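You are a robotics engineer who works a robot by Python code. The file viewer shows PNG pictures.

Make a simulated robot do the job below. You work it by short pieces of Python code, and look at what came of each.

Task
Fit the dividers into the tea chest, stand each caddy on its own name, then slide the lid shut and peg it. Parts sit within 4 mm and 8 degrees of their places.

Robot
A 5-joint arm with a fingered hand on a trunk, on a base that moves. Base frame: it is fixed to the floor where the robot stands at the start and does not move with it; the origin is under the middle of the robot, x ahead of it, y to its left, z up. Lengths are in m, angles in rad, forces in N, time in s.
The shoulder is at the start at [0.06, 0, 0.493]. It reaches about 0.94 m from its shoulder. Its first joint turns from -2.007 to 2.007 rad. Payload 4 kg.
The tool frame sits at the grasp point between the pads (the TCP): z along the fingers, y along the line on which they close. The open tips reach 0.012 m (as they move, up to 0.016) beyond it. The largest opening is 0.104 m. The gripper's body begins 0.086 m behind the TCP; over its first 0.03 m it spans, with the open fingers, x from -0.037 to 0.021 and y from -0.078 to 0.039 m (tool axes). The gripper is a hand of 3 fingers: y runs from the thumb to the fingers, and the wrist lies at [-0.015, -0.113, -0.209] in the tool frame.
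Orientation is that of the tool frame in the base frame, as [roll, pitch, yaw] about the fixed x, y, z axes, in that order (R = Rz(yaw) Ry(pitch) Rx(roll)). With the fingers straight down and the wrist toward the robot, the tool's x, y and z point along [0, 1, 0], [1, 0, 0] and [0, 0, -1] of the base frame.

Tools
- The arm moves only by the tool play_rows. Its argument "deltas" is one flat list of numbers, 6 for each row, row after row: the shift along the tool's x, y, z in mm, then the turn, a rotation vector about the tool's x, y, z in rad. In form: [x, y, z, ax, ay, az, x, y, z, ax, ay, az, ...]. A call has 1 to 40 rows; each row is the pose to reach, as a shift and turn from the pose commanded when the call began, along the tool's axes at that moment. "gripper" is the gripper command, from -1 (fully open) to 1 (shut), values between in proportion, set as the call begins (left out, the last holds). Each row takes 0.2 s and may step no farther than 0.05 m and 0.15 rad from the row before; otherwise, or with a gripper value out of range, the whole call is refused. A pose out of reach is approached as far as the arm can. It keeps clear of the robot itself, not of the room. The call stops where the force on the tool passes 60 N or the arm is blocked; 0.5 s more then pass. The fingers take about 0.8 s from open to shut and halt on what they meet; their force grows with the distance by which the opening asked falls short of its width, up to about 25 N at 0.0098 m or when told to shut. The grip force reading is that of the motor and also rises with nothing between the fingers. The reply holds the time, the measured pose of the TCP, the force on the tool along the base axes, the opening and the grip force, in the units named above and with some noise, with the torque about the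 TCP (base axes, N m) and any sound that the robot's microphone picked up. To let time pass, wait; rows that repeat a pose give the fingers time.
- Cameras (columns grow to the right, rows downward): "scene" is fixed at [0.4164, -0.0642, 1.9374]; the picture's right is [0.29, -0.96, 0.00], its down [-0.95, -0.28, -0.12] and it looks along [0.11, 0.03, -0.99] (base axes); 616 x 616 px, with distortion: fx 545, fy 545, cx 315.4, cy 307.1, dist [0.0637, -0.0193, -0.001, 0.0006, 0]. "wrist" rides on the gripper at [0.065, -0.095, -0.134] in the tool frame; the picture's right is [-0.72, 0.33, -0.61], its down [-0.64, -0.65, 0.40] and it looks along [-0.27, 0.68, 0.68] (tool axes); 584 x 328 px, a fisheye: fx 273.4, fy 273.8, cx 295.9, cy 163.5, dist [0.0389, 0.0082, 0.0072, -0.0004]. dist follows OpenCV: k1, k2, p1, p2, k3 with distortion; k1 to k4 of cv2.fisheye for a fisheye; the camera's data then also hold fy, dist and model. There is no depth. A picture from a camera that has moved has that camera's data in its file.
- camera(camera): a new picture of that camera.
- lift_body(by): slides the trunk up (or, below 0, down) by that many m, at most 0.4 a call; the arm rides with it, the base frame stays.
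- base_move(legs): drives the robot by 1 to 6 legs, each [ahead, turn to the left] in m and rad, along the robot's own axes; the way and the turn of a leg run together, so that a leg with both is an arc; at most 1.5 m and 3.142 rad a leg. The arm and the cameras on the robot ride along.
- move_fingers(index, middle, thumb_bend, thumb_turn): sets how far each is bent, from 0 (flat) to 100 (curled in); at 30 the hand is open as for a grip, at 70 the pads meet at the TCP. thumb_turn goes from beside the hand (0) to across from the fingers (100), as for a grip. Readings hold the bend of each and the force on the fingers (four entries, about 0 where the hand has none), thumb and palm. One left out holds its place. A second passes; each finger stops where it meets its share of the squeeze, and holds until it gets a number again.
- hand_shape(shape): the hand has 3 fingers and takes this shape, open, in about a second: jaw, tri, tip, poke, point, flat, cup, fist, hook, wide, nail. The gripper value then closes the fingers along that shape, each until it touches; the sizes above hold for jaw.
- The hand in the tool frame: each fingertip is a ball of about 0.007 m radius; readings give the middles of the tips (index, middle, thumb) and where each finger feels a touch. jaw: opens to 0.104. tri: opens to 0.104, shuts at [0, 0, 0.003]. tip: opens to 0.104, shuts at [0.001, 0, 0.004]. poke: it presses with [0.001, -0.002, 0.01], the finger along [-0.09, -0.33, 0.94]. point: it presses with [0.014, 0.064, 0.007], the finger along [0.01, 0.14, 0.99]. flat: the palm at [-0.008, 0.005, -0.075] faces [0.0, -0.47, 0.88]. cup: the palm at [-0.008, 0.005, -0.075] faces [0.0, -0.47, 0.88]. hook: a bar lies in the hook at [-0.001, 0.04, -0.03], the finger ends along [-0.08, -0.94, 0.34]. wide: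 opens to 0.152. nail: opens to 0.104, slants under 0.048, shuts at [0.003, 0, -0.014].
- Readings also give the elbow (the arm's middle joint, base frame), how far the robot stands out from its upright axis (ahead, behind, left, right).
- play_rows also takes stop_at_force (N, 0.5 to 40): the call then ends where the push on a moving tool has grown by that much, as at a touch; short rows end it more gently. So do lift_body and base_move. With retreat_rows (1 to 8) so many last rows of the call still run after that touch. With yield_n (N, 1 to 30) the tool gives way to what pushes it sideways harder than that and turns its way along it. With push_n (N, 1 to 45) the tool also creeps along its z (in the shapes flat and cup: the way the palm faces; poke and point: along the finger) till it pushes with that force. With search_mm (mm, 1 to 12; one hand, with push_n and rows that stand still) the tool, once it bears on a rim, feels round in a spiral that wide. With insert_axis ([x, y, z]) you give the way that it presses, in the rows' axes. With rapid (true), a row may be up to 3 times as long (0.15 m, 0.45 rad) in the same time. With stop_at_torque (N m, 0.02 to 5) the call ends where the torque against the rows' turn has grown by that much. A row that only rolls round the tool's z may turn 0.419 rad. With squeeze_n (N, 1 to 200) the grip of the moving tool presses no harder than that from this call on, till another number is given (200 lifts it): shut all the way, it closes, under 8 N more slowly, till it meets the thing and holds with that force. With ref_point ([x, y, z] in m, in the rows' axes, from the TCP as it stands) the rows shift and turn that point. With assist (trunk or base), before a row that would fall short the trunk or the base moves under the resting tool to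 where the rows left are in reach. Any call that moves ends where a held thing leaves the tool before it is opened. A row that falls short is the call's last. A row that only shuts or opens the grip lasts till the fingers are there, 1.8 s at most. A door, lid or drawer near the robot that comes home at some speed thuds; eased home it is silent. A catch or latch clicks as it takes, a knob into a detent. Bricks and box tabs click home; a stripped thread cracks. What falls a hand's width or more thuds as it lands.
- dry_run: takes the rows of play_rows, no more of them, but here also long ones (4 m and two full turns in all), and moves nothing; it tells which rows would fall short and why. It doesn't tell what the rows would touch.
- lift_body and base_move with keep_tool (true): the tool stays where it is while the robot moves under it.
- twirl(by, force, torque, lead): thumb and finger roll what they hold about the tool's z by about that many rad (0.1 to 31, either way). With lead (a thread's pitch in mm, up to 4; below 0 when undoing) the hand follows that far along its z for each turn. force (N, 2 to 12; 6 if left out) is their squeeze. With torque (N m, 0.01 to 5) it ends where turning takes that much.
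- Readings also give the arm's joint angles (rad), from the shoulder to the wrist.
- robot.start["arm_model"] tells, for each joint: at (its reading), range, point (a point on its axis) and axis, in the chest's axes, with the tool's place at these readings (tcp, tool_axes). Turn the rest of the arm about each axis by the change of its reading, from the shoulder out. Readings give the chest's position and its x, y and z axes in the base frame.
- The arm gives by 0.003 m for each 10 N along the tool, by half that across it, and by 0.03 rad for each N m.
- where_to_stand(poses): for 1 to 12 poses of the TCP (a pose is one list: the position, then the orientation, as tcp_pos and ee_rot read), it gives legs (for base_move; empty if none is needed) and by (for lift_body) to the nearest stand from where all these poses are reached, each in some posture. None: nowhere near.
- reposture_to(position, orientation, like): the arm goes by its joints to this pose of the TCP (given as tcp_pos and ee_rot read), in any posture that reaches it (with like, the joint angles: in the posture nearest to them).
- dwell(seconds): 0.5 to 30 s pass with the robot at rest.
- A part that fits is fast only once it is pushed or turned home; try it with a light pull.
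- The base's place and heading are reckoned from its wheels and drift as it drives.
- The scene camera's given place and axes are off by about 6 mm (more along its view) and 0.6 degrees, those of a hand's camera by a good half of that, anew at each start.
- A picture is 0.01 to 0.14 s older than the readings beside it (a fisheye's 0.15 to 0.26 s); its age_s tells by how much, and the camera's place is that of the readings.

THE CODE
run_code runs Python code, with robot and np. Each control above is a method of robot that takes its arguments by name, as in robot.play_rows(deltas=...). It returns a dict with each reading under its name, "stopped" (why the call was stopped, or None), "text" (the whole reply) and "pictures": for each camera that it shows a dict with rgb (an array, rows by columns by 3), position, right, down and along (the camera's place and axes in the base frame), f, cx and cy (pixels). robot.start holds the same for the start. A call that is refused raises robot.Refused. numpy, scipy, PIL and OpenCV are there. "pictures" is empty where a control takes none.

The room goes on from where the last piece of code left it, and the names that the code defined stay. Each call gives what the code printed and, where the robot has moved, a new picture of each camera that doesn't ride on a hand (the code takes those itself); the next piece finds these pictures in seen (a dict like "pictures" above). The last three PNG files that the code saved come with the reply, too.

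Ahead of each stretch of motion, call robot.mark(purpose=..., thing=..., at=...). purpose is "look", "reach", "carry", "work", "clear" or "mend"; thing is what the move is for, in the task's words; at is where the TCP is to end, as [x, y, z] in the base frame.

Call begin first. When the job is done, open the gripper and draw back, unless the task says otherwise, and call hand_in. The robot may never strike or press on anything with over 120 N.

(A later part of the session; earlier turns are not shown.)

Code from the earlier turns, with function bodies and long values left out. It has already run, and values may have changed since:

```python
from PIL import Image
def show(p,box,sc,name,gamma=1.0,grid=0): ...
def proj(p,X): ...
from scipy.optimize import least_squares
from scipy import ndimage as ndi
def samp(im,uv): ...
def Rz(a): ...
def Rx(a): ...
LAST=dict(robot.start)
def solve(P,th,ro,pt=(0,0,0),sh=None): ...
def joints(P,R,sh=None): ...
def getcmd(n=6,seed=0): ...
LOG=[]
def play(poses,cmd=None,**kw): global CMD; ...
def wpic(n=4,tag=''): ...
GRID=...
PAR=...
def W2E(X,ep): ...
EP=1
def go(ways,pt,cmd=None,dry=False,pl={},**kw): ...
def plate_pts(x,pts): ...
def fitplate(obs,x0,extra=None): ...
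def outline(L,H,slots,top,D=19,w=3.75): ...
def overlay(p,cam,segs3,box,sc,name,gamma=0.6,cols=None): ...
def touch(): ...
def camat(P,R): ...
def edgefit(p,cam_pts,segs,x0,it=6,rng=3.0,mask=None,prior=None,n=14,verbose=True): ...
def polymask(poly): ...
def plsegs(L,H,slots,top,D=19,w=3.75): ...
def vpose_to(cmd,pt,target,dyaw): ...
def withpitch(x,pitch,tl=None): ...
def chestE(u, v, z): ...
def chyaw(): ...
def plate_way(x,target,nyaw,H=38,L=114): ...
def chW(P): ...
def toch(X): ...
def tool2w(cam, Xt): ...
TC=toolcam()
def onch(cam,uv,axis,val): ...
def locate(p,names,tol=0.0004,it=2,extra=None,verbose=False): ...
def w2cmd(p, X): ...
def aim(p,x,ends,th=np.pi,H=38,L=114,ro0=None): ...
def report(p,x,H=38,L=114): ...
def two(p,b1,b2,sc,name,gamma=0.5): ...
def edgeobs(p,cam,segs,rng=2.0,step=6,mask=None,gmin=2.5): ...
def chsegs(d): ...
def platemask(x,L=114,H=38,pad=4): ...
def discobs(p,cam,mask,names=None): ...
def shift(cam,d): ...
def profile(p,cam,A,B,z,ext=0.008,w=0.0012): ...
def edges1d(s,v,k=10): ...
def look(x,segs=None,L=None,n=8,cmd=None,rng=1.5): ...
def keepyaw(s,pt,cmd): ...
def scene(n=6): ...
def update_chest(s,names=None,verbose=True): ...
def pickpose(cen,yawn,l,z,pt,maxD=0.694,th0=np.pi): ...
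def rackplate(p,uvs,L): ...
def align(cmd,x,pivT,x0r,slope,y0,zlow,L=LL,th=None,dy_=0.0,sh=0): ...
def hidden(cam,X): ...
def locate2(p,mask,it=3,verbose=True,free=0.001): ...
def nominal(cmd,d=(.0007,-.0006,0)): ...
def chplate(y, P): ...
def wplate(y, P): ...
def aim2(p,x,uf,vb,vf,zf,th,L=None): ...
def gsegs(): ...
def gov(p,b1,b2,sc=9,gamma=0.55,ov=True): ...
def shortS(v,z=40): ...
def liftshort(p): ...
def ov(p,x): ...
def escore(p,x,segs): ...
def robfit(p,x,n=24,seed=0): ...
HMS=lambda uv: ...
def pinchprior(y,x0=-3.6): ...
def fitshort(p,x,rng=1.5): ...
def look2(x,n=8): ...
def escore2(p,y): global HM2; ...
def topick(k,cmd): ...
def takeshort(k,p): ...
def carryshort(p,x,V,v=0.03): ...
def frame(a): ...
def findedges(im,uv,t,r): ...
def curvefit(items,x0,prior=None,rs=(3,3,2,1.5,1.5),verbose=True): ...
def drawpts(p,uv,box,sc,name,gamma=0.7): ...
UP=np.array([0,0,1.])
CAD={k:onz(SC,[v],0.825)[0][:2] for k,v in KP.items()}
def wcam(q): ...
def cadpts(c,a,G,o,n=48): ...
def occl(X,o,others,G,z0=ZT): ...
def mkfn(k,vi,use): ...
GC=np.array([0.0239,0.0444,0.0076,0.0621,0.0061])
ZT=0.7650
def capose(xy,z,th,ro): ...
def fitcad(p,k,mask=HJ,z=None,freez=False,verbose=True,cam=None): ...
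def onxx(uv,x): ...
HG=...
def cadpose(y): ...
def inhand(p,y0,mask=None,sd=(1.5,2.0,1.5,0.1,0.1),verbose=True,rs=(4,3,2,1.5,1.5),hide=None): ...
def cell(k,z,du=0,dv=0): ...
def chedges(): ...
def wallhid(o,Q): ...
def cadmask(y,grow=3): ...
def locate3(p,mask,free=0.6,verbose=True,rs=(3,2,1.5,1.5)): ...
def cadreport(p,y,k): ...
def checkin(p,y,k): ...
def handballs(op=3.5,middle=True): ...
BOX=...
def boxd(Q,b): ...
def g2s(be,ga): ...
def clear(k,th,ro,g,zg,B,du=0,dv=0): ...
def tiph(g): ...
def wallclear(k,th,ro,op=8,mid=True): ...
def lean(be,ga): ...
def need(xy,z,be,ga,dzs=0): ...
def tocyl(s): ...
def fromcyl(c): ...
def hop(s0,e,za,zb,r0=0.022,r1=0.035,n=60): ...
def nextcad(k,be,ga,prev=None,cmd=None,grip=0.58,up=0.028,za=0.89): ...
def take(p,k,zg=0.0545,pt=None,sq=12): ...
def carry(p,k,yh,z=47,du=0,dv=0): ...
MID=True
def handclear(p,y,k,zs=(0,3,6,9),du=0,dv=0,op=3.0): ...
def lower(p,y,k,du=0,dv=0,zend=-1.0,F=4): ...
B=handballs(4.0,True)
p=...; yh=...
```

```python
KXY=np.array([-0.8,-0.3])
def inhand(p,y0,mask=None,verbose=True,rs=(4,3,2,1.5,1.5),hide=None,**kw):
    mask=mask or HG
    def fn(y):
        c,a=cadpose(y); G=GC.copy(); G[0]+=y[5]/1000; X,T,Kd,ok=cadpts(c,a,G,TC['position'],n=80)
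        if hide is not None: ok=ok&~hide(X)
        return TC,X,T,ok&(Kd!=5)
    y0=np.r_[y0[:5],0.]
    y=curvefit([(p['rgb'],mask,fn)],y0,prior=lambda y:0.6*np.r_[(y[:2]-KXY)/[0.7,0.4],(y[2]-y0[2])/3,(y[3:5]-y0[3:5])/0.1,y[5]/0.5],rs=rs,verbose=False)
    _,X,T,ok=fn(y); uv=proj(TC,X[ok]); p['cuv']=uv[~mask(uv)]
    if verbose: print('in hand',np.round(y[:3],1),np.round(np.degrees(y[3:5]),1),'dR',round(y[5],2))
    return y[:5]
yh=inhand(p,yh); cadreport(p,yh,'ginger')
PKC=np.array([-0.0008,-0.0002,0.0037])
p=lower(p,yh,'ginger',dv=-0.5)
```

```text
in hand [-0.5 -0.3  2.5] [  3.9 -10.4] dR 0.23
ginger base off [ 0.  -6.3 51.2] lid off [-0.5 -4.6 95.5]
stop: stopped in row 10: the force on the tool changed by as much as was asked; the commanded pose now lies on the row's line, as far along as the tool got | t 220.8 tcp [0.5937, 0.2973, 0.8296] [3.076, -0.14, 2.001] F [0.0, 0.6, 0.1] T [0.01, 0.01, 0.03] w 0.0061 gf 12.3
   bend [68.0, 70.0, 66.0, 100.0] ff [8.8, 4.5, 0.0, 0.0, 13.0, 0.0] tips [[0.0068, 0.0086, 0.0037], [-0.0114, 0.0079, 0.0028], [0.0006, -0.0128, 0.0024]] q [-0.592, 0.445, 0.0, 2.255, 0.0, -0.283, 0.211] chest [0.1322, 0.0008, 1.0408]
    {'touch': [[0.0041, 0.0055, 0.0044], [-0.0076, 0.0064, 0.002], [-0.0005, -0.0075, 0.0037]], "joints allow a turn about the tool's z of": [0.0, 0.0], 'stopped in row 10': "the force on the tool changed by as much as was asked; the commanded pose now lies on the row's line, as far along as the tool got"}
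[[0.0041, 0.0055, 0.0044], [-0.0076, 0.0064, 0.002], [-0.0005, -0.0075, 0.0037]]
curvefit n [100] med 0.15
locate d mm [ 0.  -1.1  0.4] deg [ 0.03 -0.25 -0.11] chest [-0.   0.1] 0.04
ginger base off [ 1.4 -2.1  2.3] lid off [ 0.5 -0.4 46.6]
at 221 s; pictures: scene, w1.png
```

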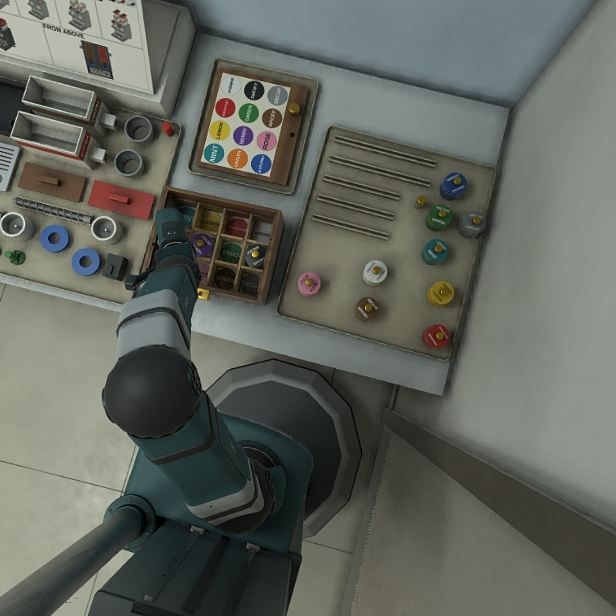

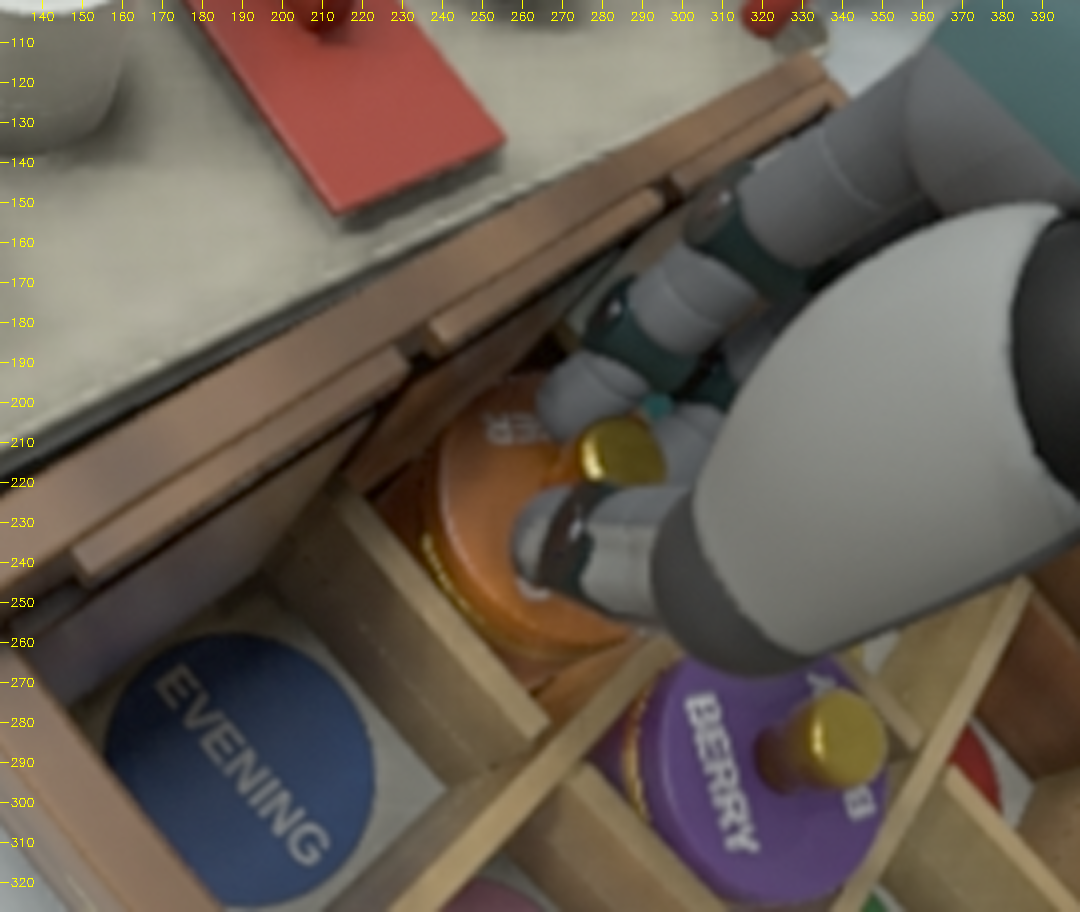

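```python
_hb=handballs
def handballs(op=0,middle=True,of=6.5,ot=2.7):
    A=_hb(of+op,middle); B=_hb(ot+op,middle); A[48:72]=B[48:72]; return A
def handclear(p,y,k,zs=(0,3,6,9),du=0,dv=0,op=0):
    j=joints(*p['cmd']); c,a=cadpose(y); B=handballs(op,MID); out=[]
    for z in zs:
        P,R,_=solve(cell(k,z,du,dv),j['th'],j['ro'],c+a*0.02); Q=toch(P+[0,0,0.02]+B[:,:3]/1000@R.T)
        D=np.array([boxd(Q,b)-B[:,3] for b in BOX]); out.append(round(float(D.min()),1))
    return out,np.unravel_index(D.argmin(),D.shape)
print(handclear(p,yh,'ginger'))
def take(p,k,zg=0.0562,pt=None,sq=12,grip=0.5):
    pt=PKC if pt is None else pt; th,ro=p['thro']; y=p['y']; g=np.r_[y[:2],y[2]+zg,th,ro]
    r=go([g+[0,0,0.016,0,0],g],pt,cmd=p['cmd'],pl=dict(v=0.012,blend=0.005,hold=0),gripper=grip)
    r=play([CMD],CMD,gripper=1,squeeze_n=sq)
    q=wpic(4); q['cmd']=CMD; q['thro']=(th,ro)
    a=CMD[1].T@UP; y0=np.r_[pt*1000+a*(54-zg*1000)*1.0,np.arcsin(a[1]),-np.arcsin(a[0])]
    yh=inhand(q,y0); print('upright would be',np.round(np.degrees(y0[3:]),1)); drawpts(q,q['cuv'],(190,120,400,310),5,'w2.png'); return q,yh
CO=np.array([-0.001,-0.0005,0])
p=nextcad('rose',0,-6,prev='ginger',cmd=p['cmd'],grip=0.67)
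```

```text
([4.0, 4.2, 4.2, 4.3], (np.int64(4), np.int64(9)))
stop: None | t 221.8 tcp [0.5938, 0.2972, 0.8297] [3.078, -0.14, 2.001] F [0.8, 0.1, 1.2] T [-0.01, 0.02, -0.01] w 0.0166 gf 0.1
   bend [64.0, 65.0, 62.0, 100.0] ff [0.0, 0.1, 0.0, 0.0, 1.0, 0.0] tips [[0.0065, 0.0139, 0.0045], [-0.0111, 0.0139, 0.0041], [0.0003, -0.0165, 0.0031]] q [-0.592, 0.445, 0.0, 2.255, 0.0, -0.281, 0.211] chest [0.1322, 0.0009, 1.0408]
    {'mean force': [0.14, 0.04, 0.95], 'touch': [None, None, [-0.0062, -0.0193, 0.0114]], "joints allow a turn about the tool's z of": [0.0, 0.0]}
stop: None | t 224.6 tcp [0.5827, 0.0009, 0.8508] [-3.034, 0.003, 1.537] F [0.8, -0.4, 1.5] T [-0.06, 0.01, -0.02] w 0.019 gf 0.0
   bend [64.0, 64.0, 63.0, 100.0] ff [0.0, 0.0, 0.0, 0.0, 0.0, 0.1] tips [[0.0062, 0.0161, 0.0037], [-0.012, 0.0147, 0.0042], [0.0, -0.0161, 0.0028]] q [0.037, 0.192, 0.0, 2.466, 0.0, -0.056, -0.003] chest [0.132, 0.0008, 1.0408]
    {'mean force': [0.15, -0.12, -0.17], "joints allow a turn about the tool's z of": [0.0, 0.0]}
curvefit n [72] med 0.28
rose [584.2  -0.4 765. ] vs plan [ 0.6 -1.2  0. ]
at 225 s; pictures: scene, w1.png
```

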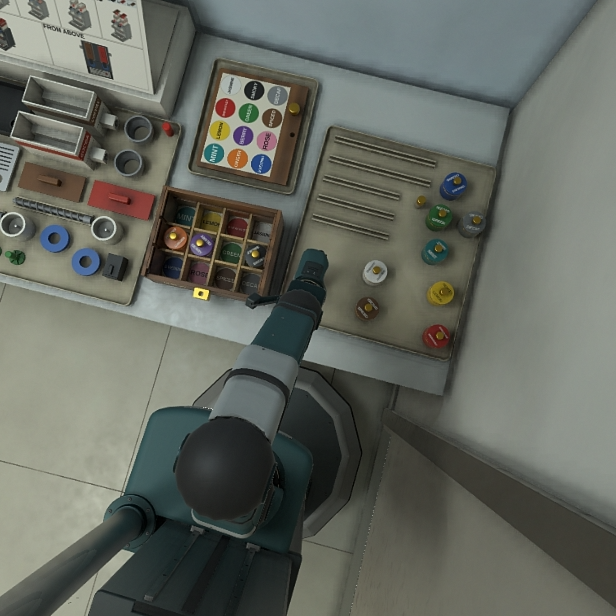

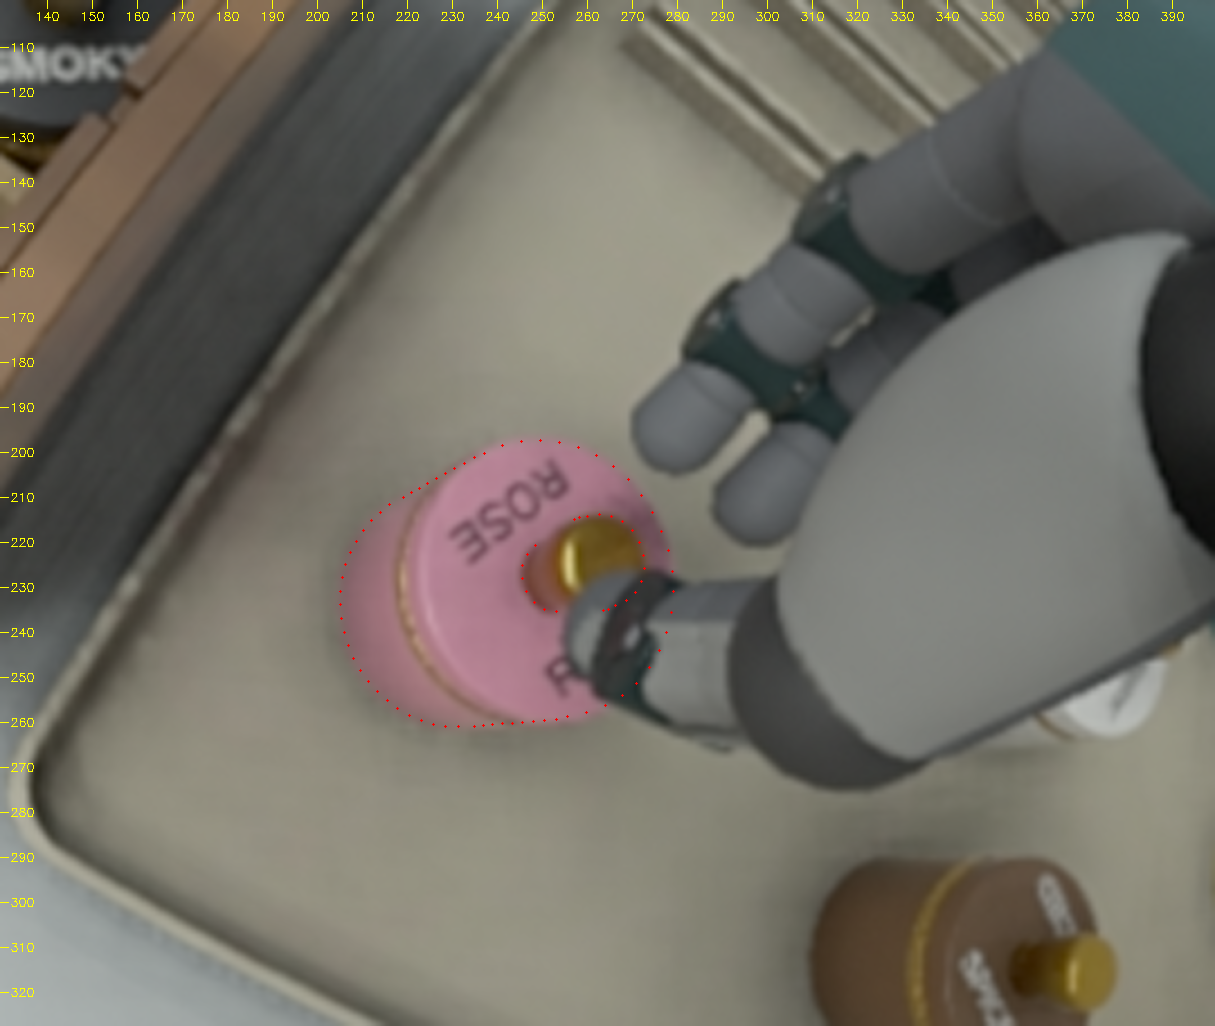

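```python
p,yh=take(p,'rose',zg=0.056)
if min(LAST['finger forces'][i] for i in(0,4))>2: p,yh=carry(p,'rose',yh,z=47,du=1.5)
```

```text
stop: None | t 225.9 tcp [0.5844, 0.0001, 0.8235] [-3.034, 0.0, 1.53] F [0.3, -0.7, -0.3] T [0.0, -0.06, -0.05] w 0.0274 gf 0.1
   bend [61.0, 60.0, 60.0, 100.0] ff [0.0, 0.1, 0.1, 0.1, 0.0, 0.1] tips [[0.0059, 0.0207, 0.0024], [-0.0113, 0.0202, 0.0039], [0.0002, -0.0222, 0.0032]] q [0.042, 0.281, 0.0, 2.468, 0.0, -0.148, 0.0] chest [0.1321, 0.0008, 1.0408]
    {"joints allow a turn about the tool's z of": [0.0, 0.0]}
stop: None | t 227.2 tcp [0.5847, 0.0, 0.8236] [-3.036, 0.0, 1.53] F [-0.3, 0.4, 0.2] T [-0.02, 0.0, 0.05] w 0.0091 gf 12.3
   bend [67.0, 71.0, 65.0, 100.0] ff [2.4, 0.7, 0.0, 0.0, 3.1, 0.0] tips [[0.0057, 0.0119, 0.0043], [-0.0106, 0.0043, 0.0034], [0.0004, -0.0143, 0.0026]] q [0.042, 0.281, 0.0, 2.468, 0.0, -0.148, 0.0] chest [0.1322, 0.0008, 1.0408]
    {'mean force': [-0.01, -0.06, 0.27], 'touch': [[0.0039, 0.0068, 0.003], [-0.0064, 0.0021, 0.004], [0.0015, -0.009, 0.0029]], "joints allow a turn about the tool's z of": [0.0, 0.0]}
in hand [ 0.9 -0.3  6.3] [-5.6 -0. ] dR 0.18
upright would be [-6. -0.]
stop: None | t 230.5 tcp [0.5434, 0.2336, 0.8792] [-3.036, 0.002, 2.129] F [-0.5, 0.1, -0.1] T [0.01, 0.03, -0.03] w 0.0052 gf 12.3
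   bend [66.0, 71.0, 66.0, 100.0] ff [9.5, 2.2, 0.1, 0.0, 9.9, 0.0] tips [[0.0077, 0.0121, 0.0041], [-0.0115, 0.0027, 0.0035], [-0.0002, -0.0116, 0.0037]] q [-0.552, 0.18, 0.0, 2.356, 0.0, 0.065, -0.005] chest [0.1322, 0.0009, 1.0408]
    {'mean force': [0.45, 0.21, -1.03], 'touch': [[0.005, 0.0076, 0.0042], [-0.0059, 0.0022, 0.004], [0.0001, -0.0068, 0.0028]], "joints allow a turn about the tool's z of": [0.0, 0.0]}
in hand [ 2.4 -0.3  3.4] [-4.   0.4] dR -0.03
curvefit n [179] med 0.17
locate d mm [-0.4 -0.9  0.8] deg [-0.08 -0.27  0.07] chest [0.1 0.1] -0.23
rose base off [-0.7  0.2 50.7] lid off [ 0.6  0.7 95.1]
hand clearance at the seat ([4.3, 5.5, 6.6, 7.8], (np.int64(1), np.int64(52)))
at 231 s; pictures: scene, w2.png, w1.png
```

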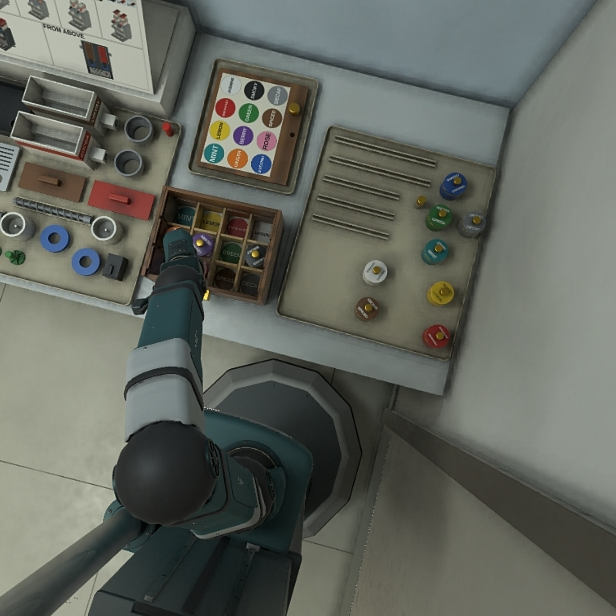

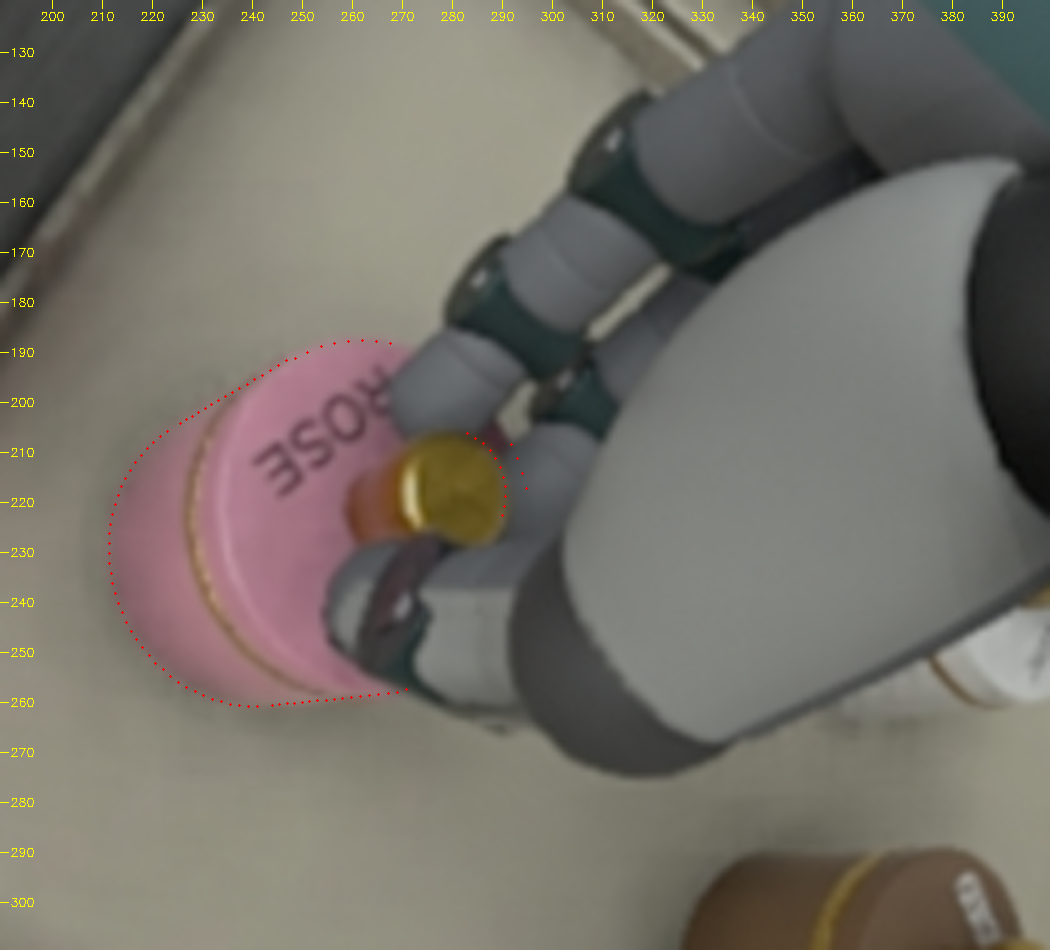

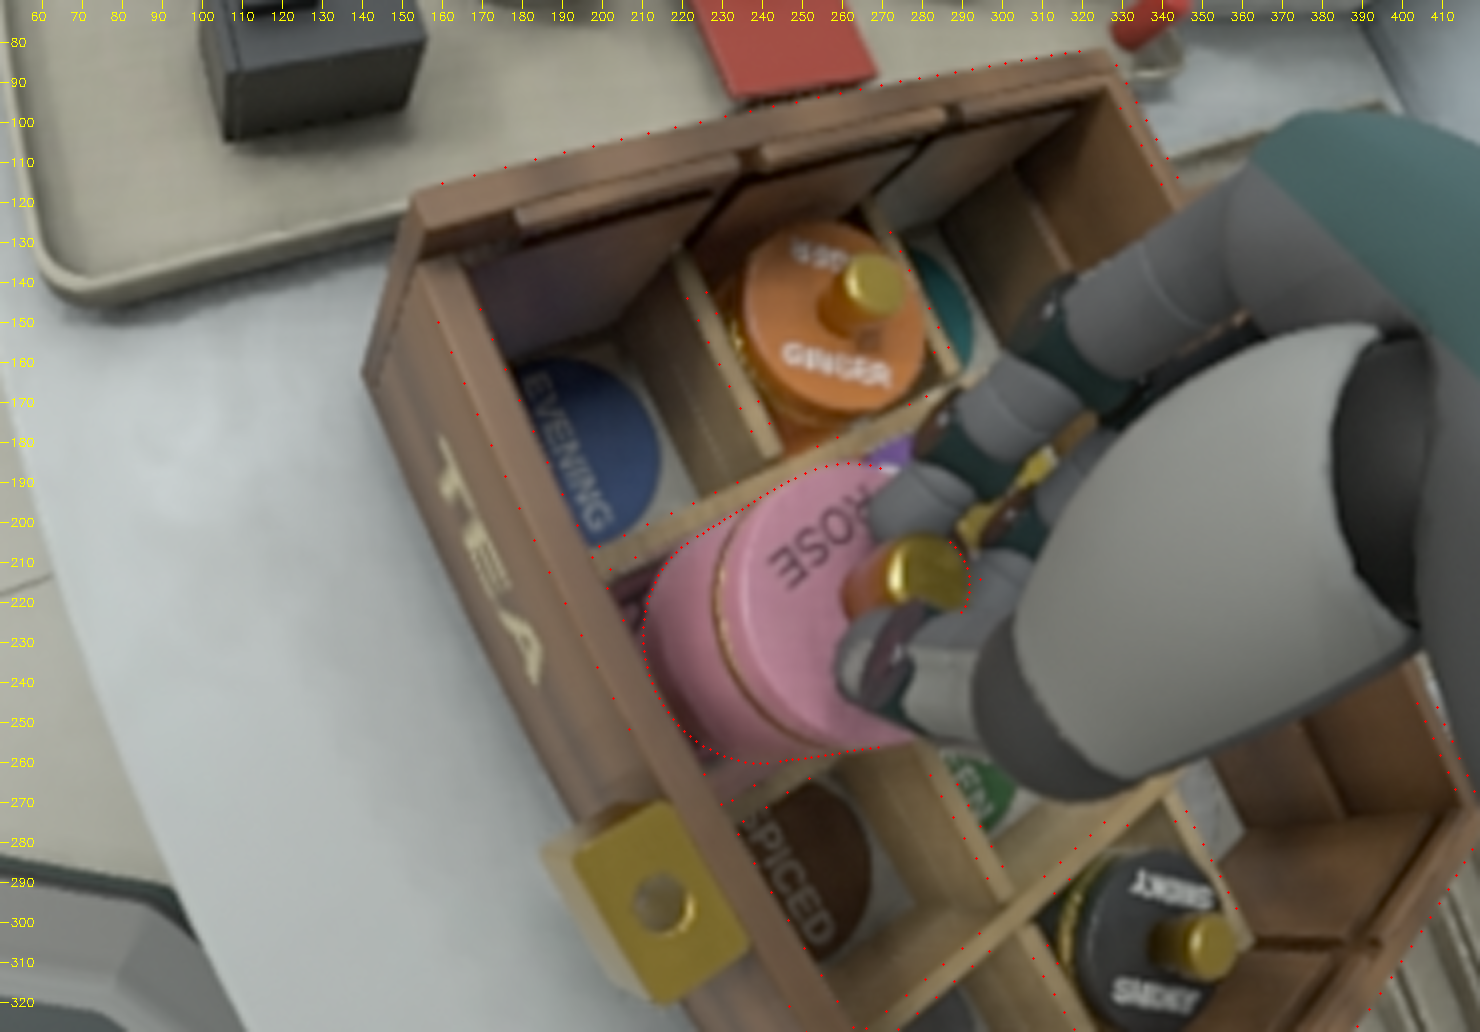

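```python
PROSE=p
p=lower(p,yh,'rose',du=0.5,zend=-0.3)
```

```text
stop: stopped in row 10: the force on the tool changed by as much as was asked; the commanded pose now lies on the row's line, as far along as the tool got | t 233.4 tcp [0.5451, 0.2349, 0.8308] [-3.036, 0.004, 2.127] F [0.0, -0.7, 0.7] T [-0.04, 0.01, 0.0] w 0.0056 gf 12.4
   bend [67.0, 71.0, 66.0, 100.0] ff [10.9, 1.3, 0.0, 0.1, 11.6, 0.0] tips [[0.0073, 0.0118, 0.0044], [-0.0115, 0.0027, 0.0035], [-0.0002, -0.0116, 0.0037]] q [-0.552, 0.318, 0.0, 2.368, 0.0, -0.086, -0.005] chest [0.1321, 0.0008, 1.0408]
    {'touch': [[0.0054, 0.0077, 0.0024], [-0.0064, 0.0021, 0.0026], [0.001, -0.0072, 0.003]], "joints allow a turn about the tool's z of": [0.0, 0.0], 'stopped in row 10': "the force on the tool changed by as much as was asked; the commanded pose now lies on the row's line, as far along as the tool got"}
[[0.0054, 0.0077, 0.0024], [-0.0064, 0.0021, 0.0026], [0.001, -0.0072, 0.003]]
curvefit n [133] med 0.15
locate d mm [ 0.3 -0.2 -0.3] deg [ 0.02 -0.19  0.15] chest [-0.  0.] -0.04
rose base off [-0.4  0.1  2.2] lid off [ 0.9  0.6 46.6]
at 233 s; pictures: scene, w1.png
```

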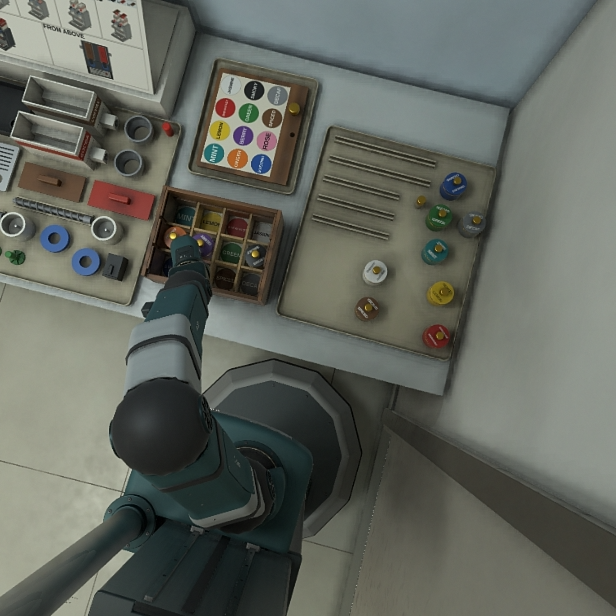

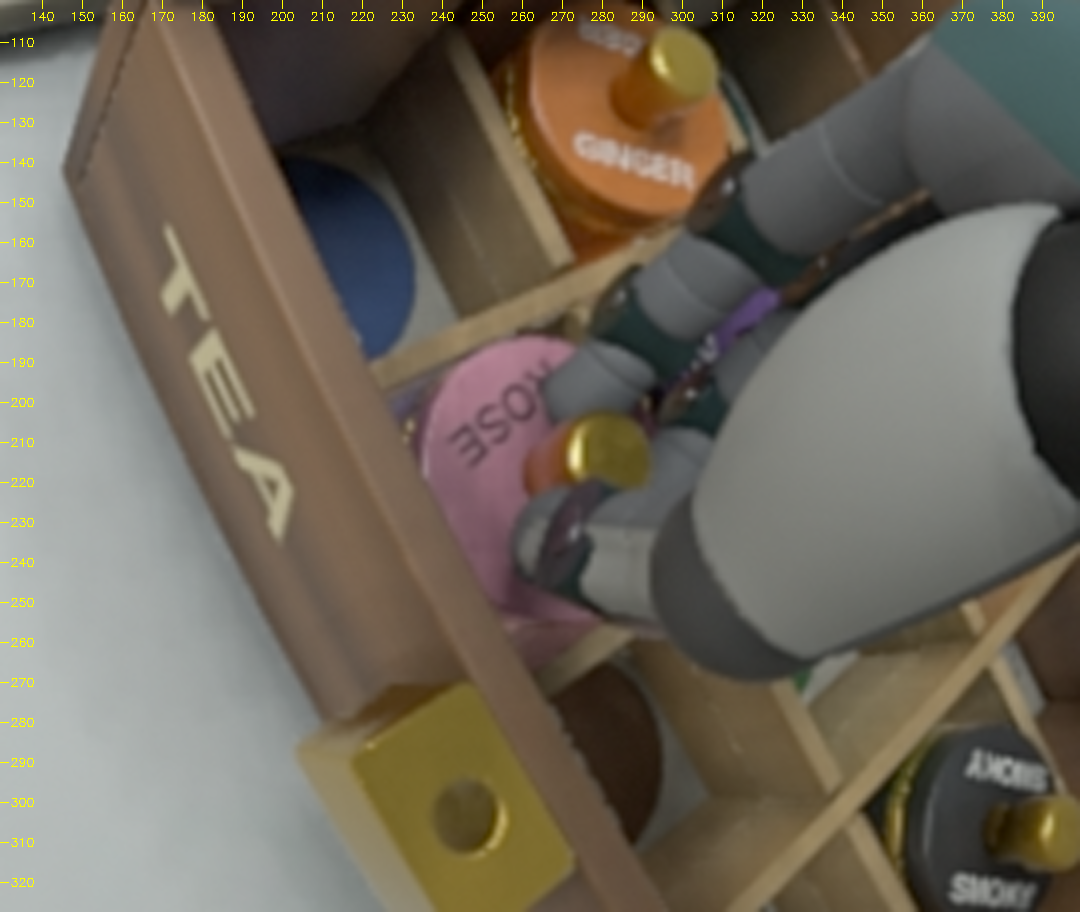

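```python
PKC=np.array([-0.0018,-0.0002,0.0037])
def fetch(k,be,ga,prev,zg=0.056,du=0,dv=0,grip=0.67,z=45):
    global p,yh
    q=nextcad(k,be,ga,prev=prev,cmd=p['cmd'],grip=grip)
    if q is None: return False
    p=q; Image.open('w1.png').save('w0.png')
    if np.linalg.norm(p['y'][:2]-W2E(np.r_[CAD[k],ZT],EP)[:2])>0.004: print('far from plan'); return False
    p,yh=take(p,k,zg=zg)
    if LAST['finger forces'][4]<1.5 or LAST['grip_width']<0.003 or LAST['grip_width']>0.018: print('grip?'); return False
    q,yh=carry(p,k,yh,z=z,du=du,dv=dv)
    if q is None: return False
    p=q; return True
fetch('spiced',0,-6,'rose',du=2)
```

```text
stop: None | t 234.6 tcp [0.5448, 0.2351, 0.831] [-3.036, 0.002, 2.127] F [0.0, -0.6, 0.5] T [0.0, -0.04, -0.02] w 0.0159 gf 0.1
   bend [63.0, 70.0, 63.0, 100.0] ff [0.7, 0.1, 0.0, 0.0, 0.0, 0.0] tips [[0.0078, 0.0171, 0.0034], [-0.0108, 0.0092, 0.0027], [-0.0004, -0.0158, 0.0027]] q [-0.552, 0.318, 0.0, 2.37, 0.0, -0.087, -0.005] chest [0.1321, 0.0008, 1.0408]
    {'mean force': [-0.31, 0.06, 1.15], 'touch': [[0.0106, 0.0167, 0.012], None, None], "joints allow a turn about the tool's z of": [0.0, 0.0]}
stop: None | t 238.1 tcp [0.5688, -0.1308, 0.8518] [-3.033, -0.001, 1.197] F [-0.8, -0.6, -0.7] T [0.0, -0.02, -0.04] w 0.0182 gf 0.1
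   bend [63.0, 64.0, 63.0, 100.0] ff [0.0, 0.0, 0.0, 0.0, 0.0, 0.0] tips [[0.0061, 0.0158, 0.0034], [-0.0111, 0.015, 0.0042], [-0.0004, -0.0158, 0.0027]] q [0.374, 0.201, 0.0, 2.438, 0.0, -0.035, 0.0] chest [0.1323, 0.0007, 1.0408]
    {'mean force': [-0.1, -0.21, -0.2], "joints allow a turn about the tool's z of": [0.0, 0.0]}
curvefit n [77] med 0.25
spiced [ 564.5 -130.6  765. ] vs plan [-2.8  0.8 -0. ]
stop: None | t 239.2 tcp [0.5664, -0.1301, 0.8229] [-3.033, -0.002, 1.196] F [0.0, 0.5, 0.5] T [-0.01, -0.03, -0.01] w 0.0266 gf 0.0
   bend [60.0, 60.0, 60.0, 100.0] ff [0.6, 0.1, 0.1, 0.0, 0.0, 0.1] tips [[0.0067, 0.0203, 0.0029], [-0.0107, 0.0194, 0.0034], [-0.0002, -0.0214, 0.0029]] q [0.372, 0.29, 0.0, 2.45, 0.0, -0.138, 0.002] chest [0.1322, 0.0008, 1.0409]
    {'touch': [[0.0097, 0.021, 0.0122], None, None], "joints allow a turn about the tool's z of": [0.0, 0.0]}
stop: None | t 240.5 tcp [0.5661, -0.1301, 0.8227] [-3.033, -0.002, 1.196] F [-0.2, -0.5, 0.0] T [-0.04, 0.02, 0.01] w 0.0088 gf 8.8
   bend [67.0, 68.0, 66.0, 100.0] ff [4.0, 1.7, 0.0, 0.0, 6.0, 0.0] tips [[0.0071, 0.0111, 0.004], [-0.0112, 0.0104, 0.0041], [-0.0001, -0.0138, 0.003]] q [0.372, 0.29, 0.0, 2.45, 0.0, -0.136, 0.002] chest [0.1322, 0.0008, 1.0408]
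    {'mean force': [-0.14, -0.01, 0.26], 'touch': [[0.0039, 0.0071, 0.0035], [-0.0083, 0.0058, 0.0032], [0.0001, -0.0075, 0.0028]], "joints allow a turn about the tool's z of": [0.0, 0.0]}
in hand [-1.8 -0.4  4.7] [-5.9 -0.4] dR -0.01
upright would be [-6. -0.]
stop: None | t 244.1 tcp [0.5468, 0.1809, 0.8751] [-3.035, -0.003, 2.001] F [-0.4, 1.0, -1.0] T [0.0, -0.01, 0.0] w 0.0074 gf 11.5
   bend [69.0, 68.0, 67.0, 100.0] ff [8.8, 4.9, 0.0, 0.0, 10.5, 0.1] tips [[0.0062, 0.0101, 0.0042], [-0.0111, 0.0102, 0.0031], [0.0003, -0.0119, 0.0025]] q [-0.433, 0.14, 0.0, 2.429, 0.0, 0.031, 0.003] chest [0.1322, 0.0008, 1.0408]
    {'mean force': [-0.16, -0.07, -0.81], 'touch': [[0.0038, 0.0069, 0.0035], [-0.008, 0.0056, 0.0021], [-0.0005, -0.0075, 0.004]], "joints allow a turn about the tool's z of": [0.0, 0.0]}
in hand [ 1.  -0.3  0.5] [-3.3 -0.9] dR 0.5
curvefit n [224] med 0.15
locate d mm [0.8 0.2 0.1] deg [ 0.11  0.03 -0.16] chest [-0.1 -0. ] 0.03
spiced base off [ 0.2  2.1 49.3] lid off [ 2.   3.4 93.6]
hand clearance at the seat ([1.2, 2.5, 3.8, 5.0], (np.int64(1), np.int64(52)))
at 244 s; pictures: scene, w0.png, w2.png, w1.png
```

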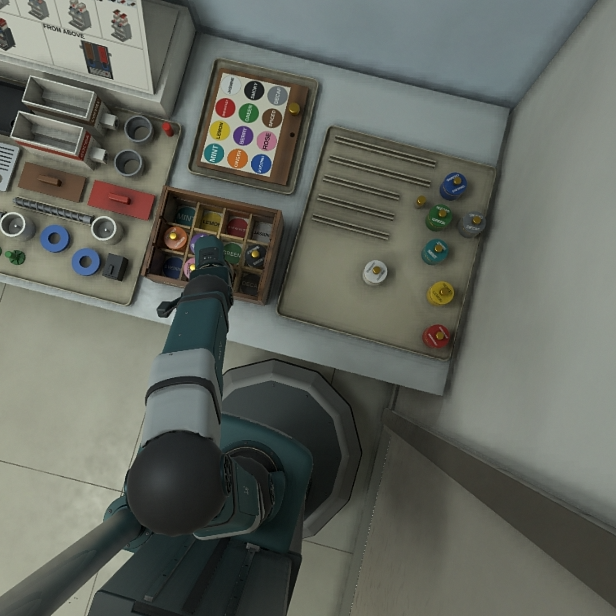

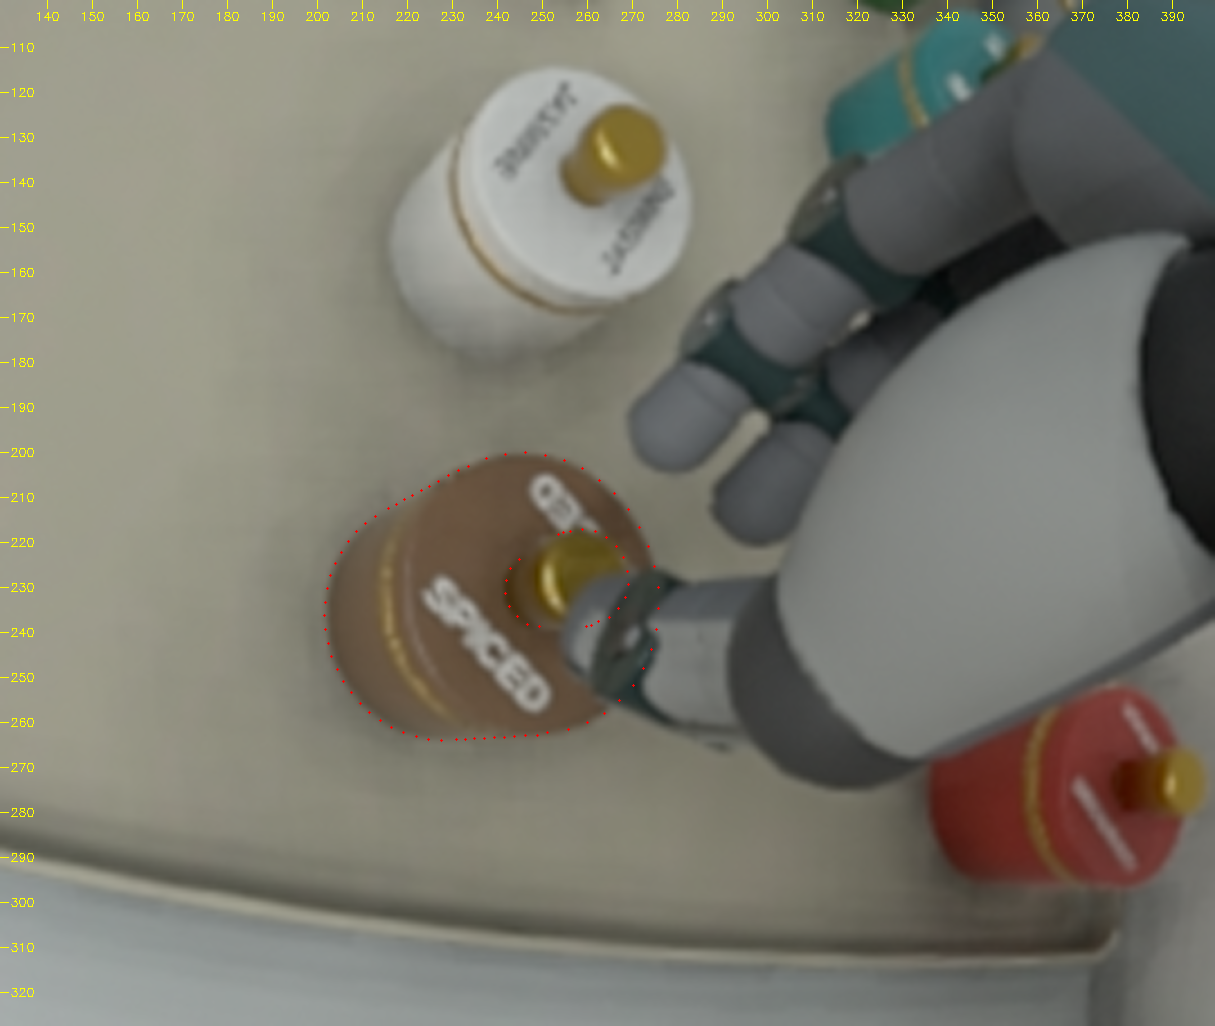

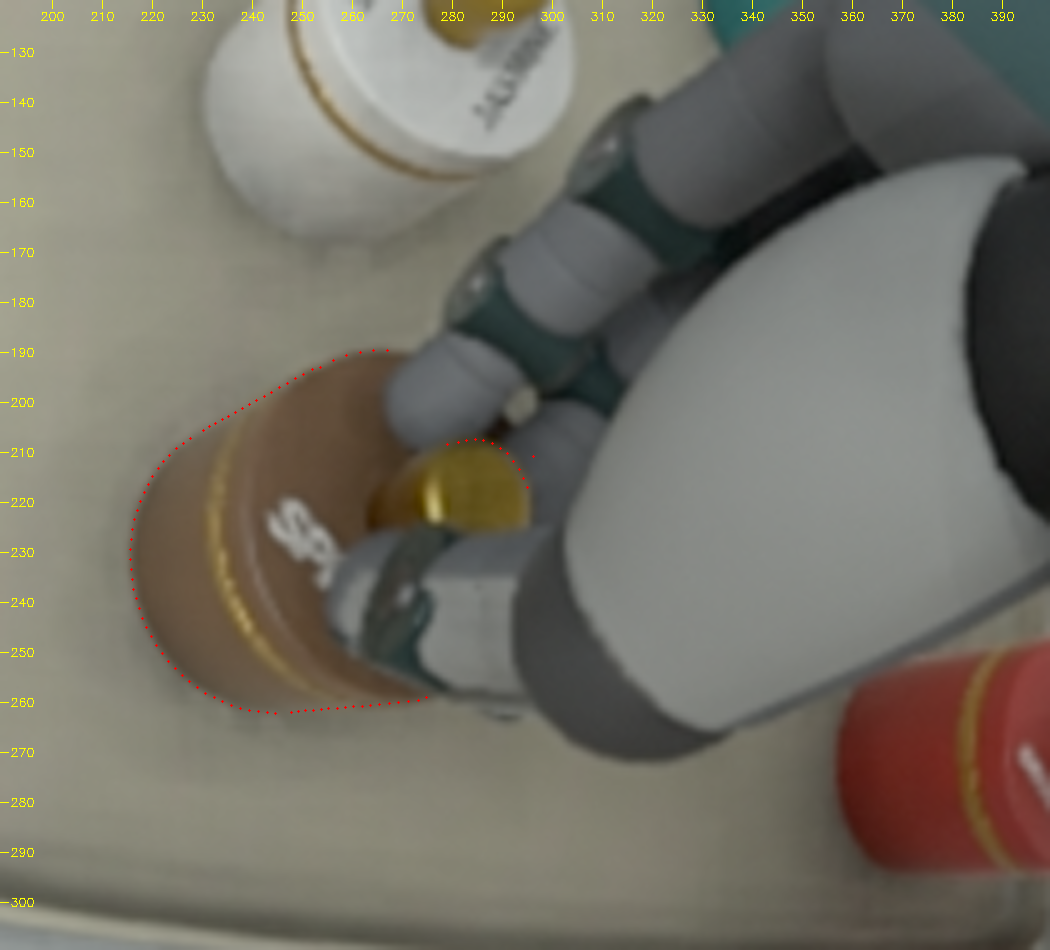

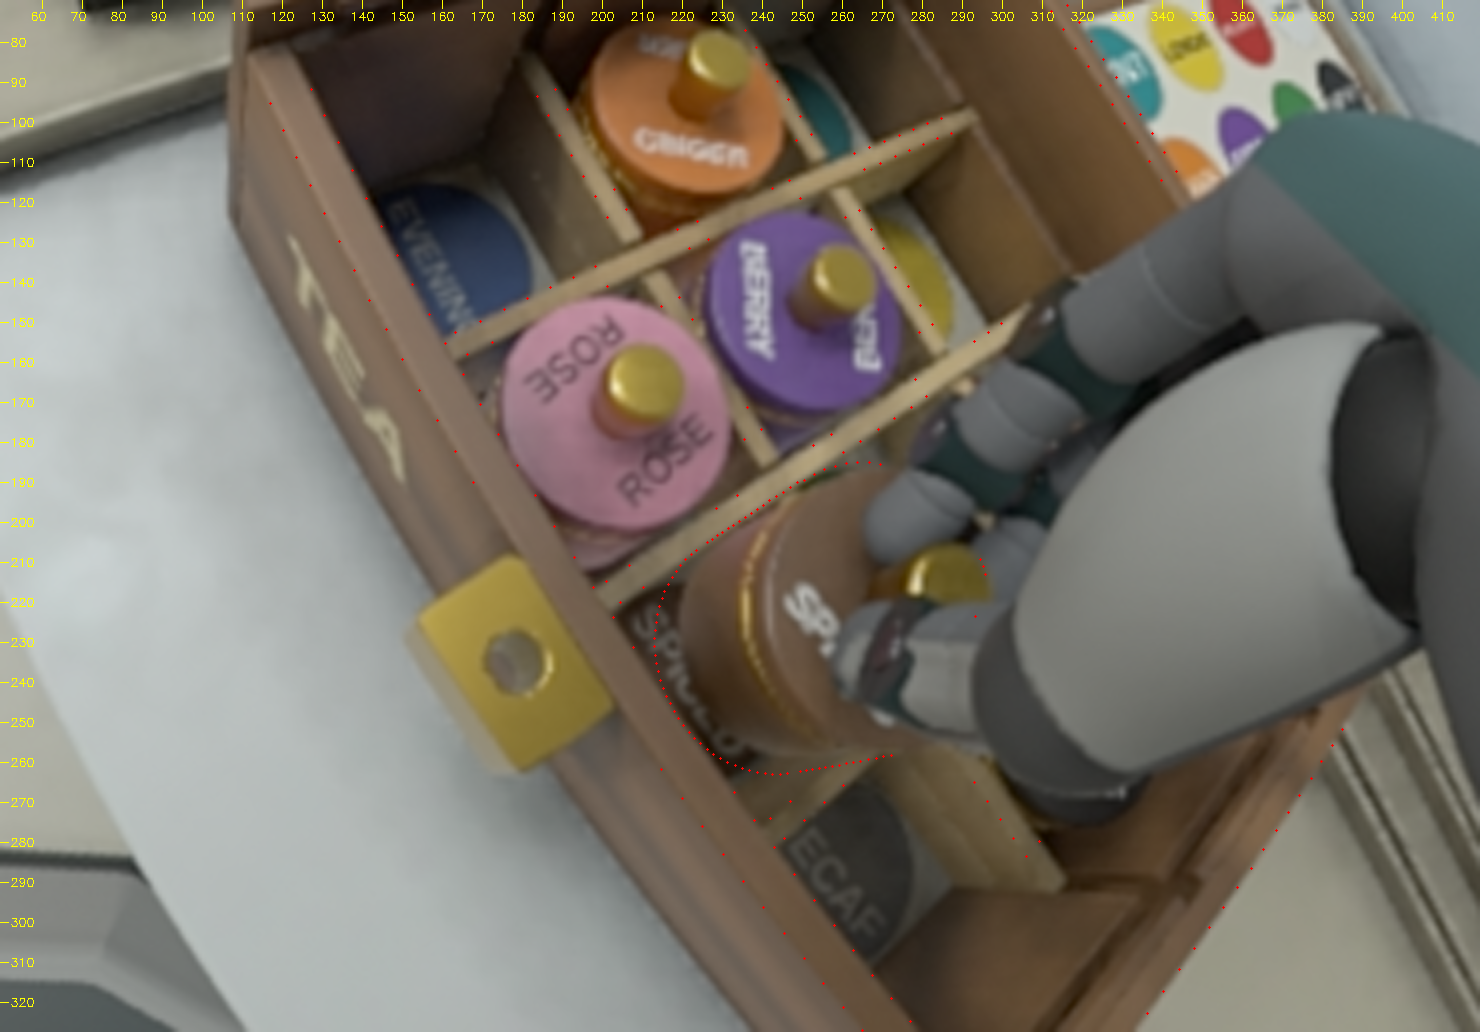

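```python
def bandpts(y,zb,n=30):
    c,a=cadpose(y); d=TC['position']-c; e1=d-(d@a)*a; e1/=np.linalg.norm(e1); e2=np.cross(a,e1); ph=np.linspace(-1.15,1.15,n)[:,None]
    return c+zb*a+0.0241*(np.cos(ph)*e1+np.sin(ph)*e2),-np.sin(ph)*e1+np.cos(ph)*e2
def findband(p,y,zb,r=8):
    X,T=bandpts(y,zb); uv=proj(TC,X); t=proj(TC,X+0.0003*T)-uv; t/=np.linalg.norm(t,axis=1,keepdims=True); nr=np.c_[-t[:,1],t[:,0]]
    ss=np.arange(-r-3,r+3.01,0.25); v=samp(p['rgb'],uv[:,None]+ss[None,:,None]*nr[:,None]); yl=(v[...,0]+v[...,1])/2-v[...,2]
    g=-ndi.gaussian_filter1d(yl,4,axis=1,order=2); g[:,:12]=0; g[:,-12:]=0; i=g.argmax(1); ok=g.max(1)>0.03
    return uv+ss[i][:,None]*nr,nr,ok
yr=inhand(PROSE,np.r_[2.4,-0.3,3.4,np.radians([-4,0.4])]); tg,nr,ok=findband(PROSE,yr,0.035,4)
zb=least_squares(lambda z:((proj(TC,bandpts(yr,z[0]/1000)[0])-tg)*nr).sum(1)[ok],[35.],loss='cauchy',f_scale=0.3); ZB=zb.x[0]/1000; print(ZB,ok.sum(),np.median(abs(zb.fun)))
_inh=inhand
def inhand(p,y0,mask=None,verbose=True,hide=None,**kw):
    mask=mask or HG; y=np.array(y0[:5]); 
    for r in(8,4):   # band and knob first
        tg,nr,ok=findband(p,y,ZB,r)
        if ok.sum()<10: break
        y=least_squares(lambda q:np.r_[((proj(TC,bandpts(q,ZB)[0])-tg)*nr).sum(1)[ok],(q[:2]-KXY)/[1.0,0.5],(q[2]-3)/2,(q[3:5]-y0[3:5])/0.15],y,loss='cauchy',f_scale=0.5,x_scale='jac').x
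    if verbose: print('by band',ok.sum(),np.round(y[:3],1),np.round(np.degrees(y[3:5]),1))
    y1=np.r_[y,0.]; tg,nr,ok=findband(p,y,ZB,2)
    def fn(y):
        c,a=cadpose(y); G=GC.copy(); G[0]+=y[5]/1000; X,T,Kd,ok=cadpts(c,a,G,TC['position'],n=80); return TC,X,T,ok&(Kd!=5)
    y=curvefit([(p['rgb'],mask,fn)],y1,prior=lambda y:np.r_[0.6*np.r_[(y[:2]-KXY)/[1.0,0.4],(y[2]-y1[2])/3,(y[3:5]-y1[3:5])/0.1,y[5]/0.3],((proj(TC,bandpts(y,ZB)[0])-tg)*nr).sum(1)[ok]*0.8],rs=(3,2,1.5,1.5),verbose=False)
    _,X,T,ok=fn(y); uv=proj(TC,np.r_[X[ok],bandpts(y,ZB)[0]]); p['cuv']=uv[~mask(uv)]
    if verbose: print('in hand',np.round(y[:3],1),np.round(np.degrees(y[3:5]),1),'dR',round(y[5],2))
    return y[:5]
yh=inhand(p,np.r_[-1.8,-0.4,4.7,np.radians([-5.9,-0.4])]); cm=cadmask(yh); locate3(p,lambda uv:HG(uv)|cm(uv)); cadreport(p,yh,'spiced'); print(handclear(p,yh,'spiced'))
drawpts(p,p['cuv'],(190,150,330,290),9,'w1.png');
```

```text
in hand [ 2.4 -0.3  3.3] [-4.   0.4] dR -0.04
0.03656250573680754 30 0.25240973963166446
by band 29 [-0.9 -0.3  0.2] [-6.3 -2.9]
in hand [-1.  -1.   0.6] [-10.8  -1.8] dR 1.02
curvefit n [232] med 0.16
locate d mm [0.7 0.2 0.1] deg [ 0.09  0.02 -0.13] chest [-0.1 -0. ] 0.04
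spiced base off [ 7.1  1.8 49.4] lid off [ 3.2  1.7 93.7]
([-2.6, -1.4, -0.2, 1.0], (np.int64(1), np.int64(52)))
at 244 s; pictures: w1.png
```

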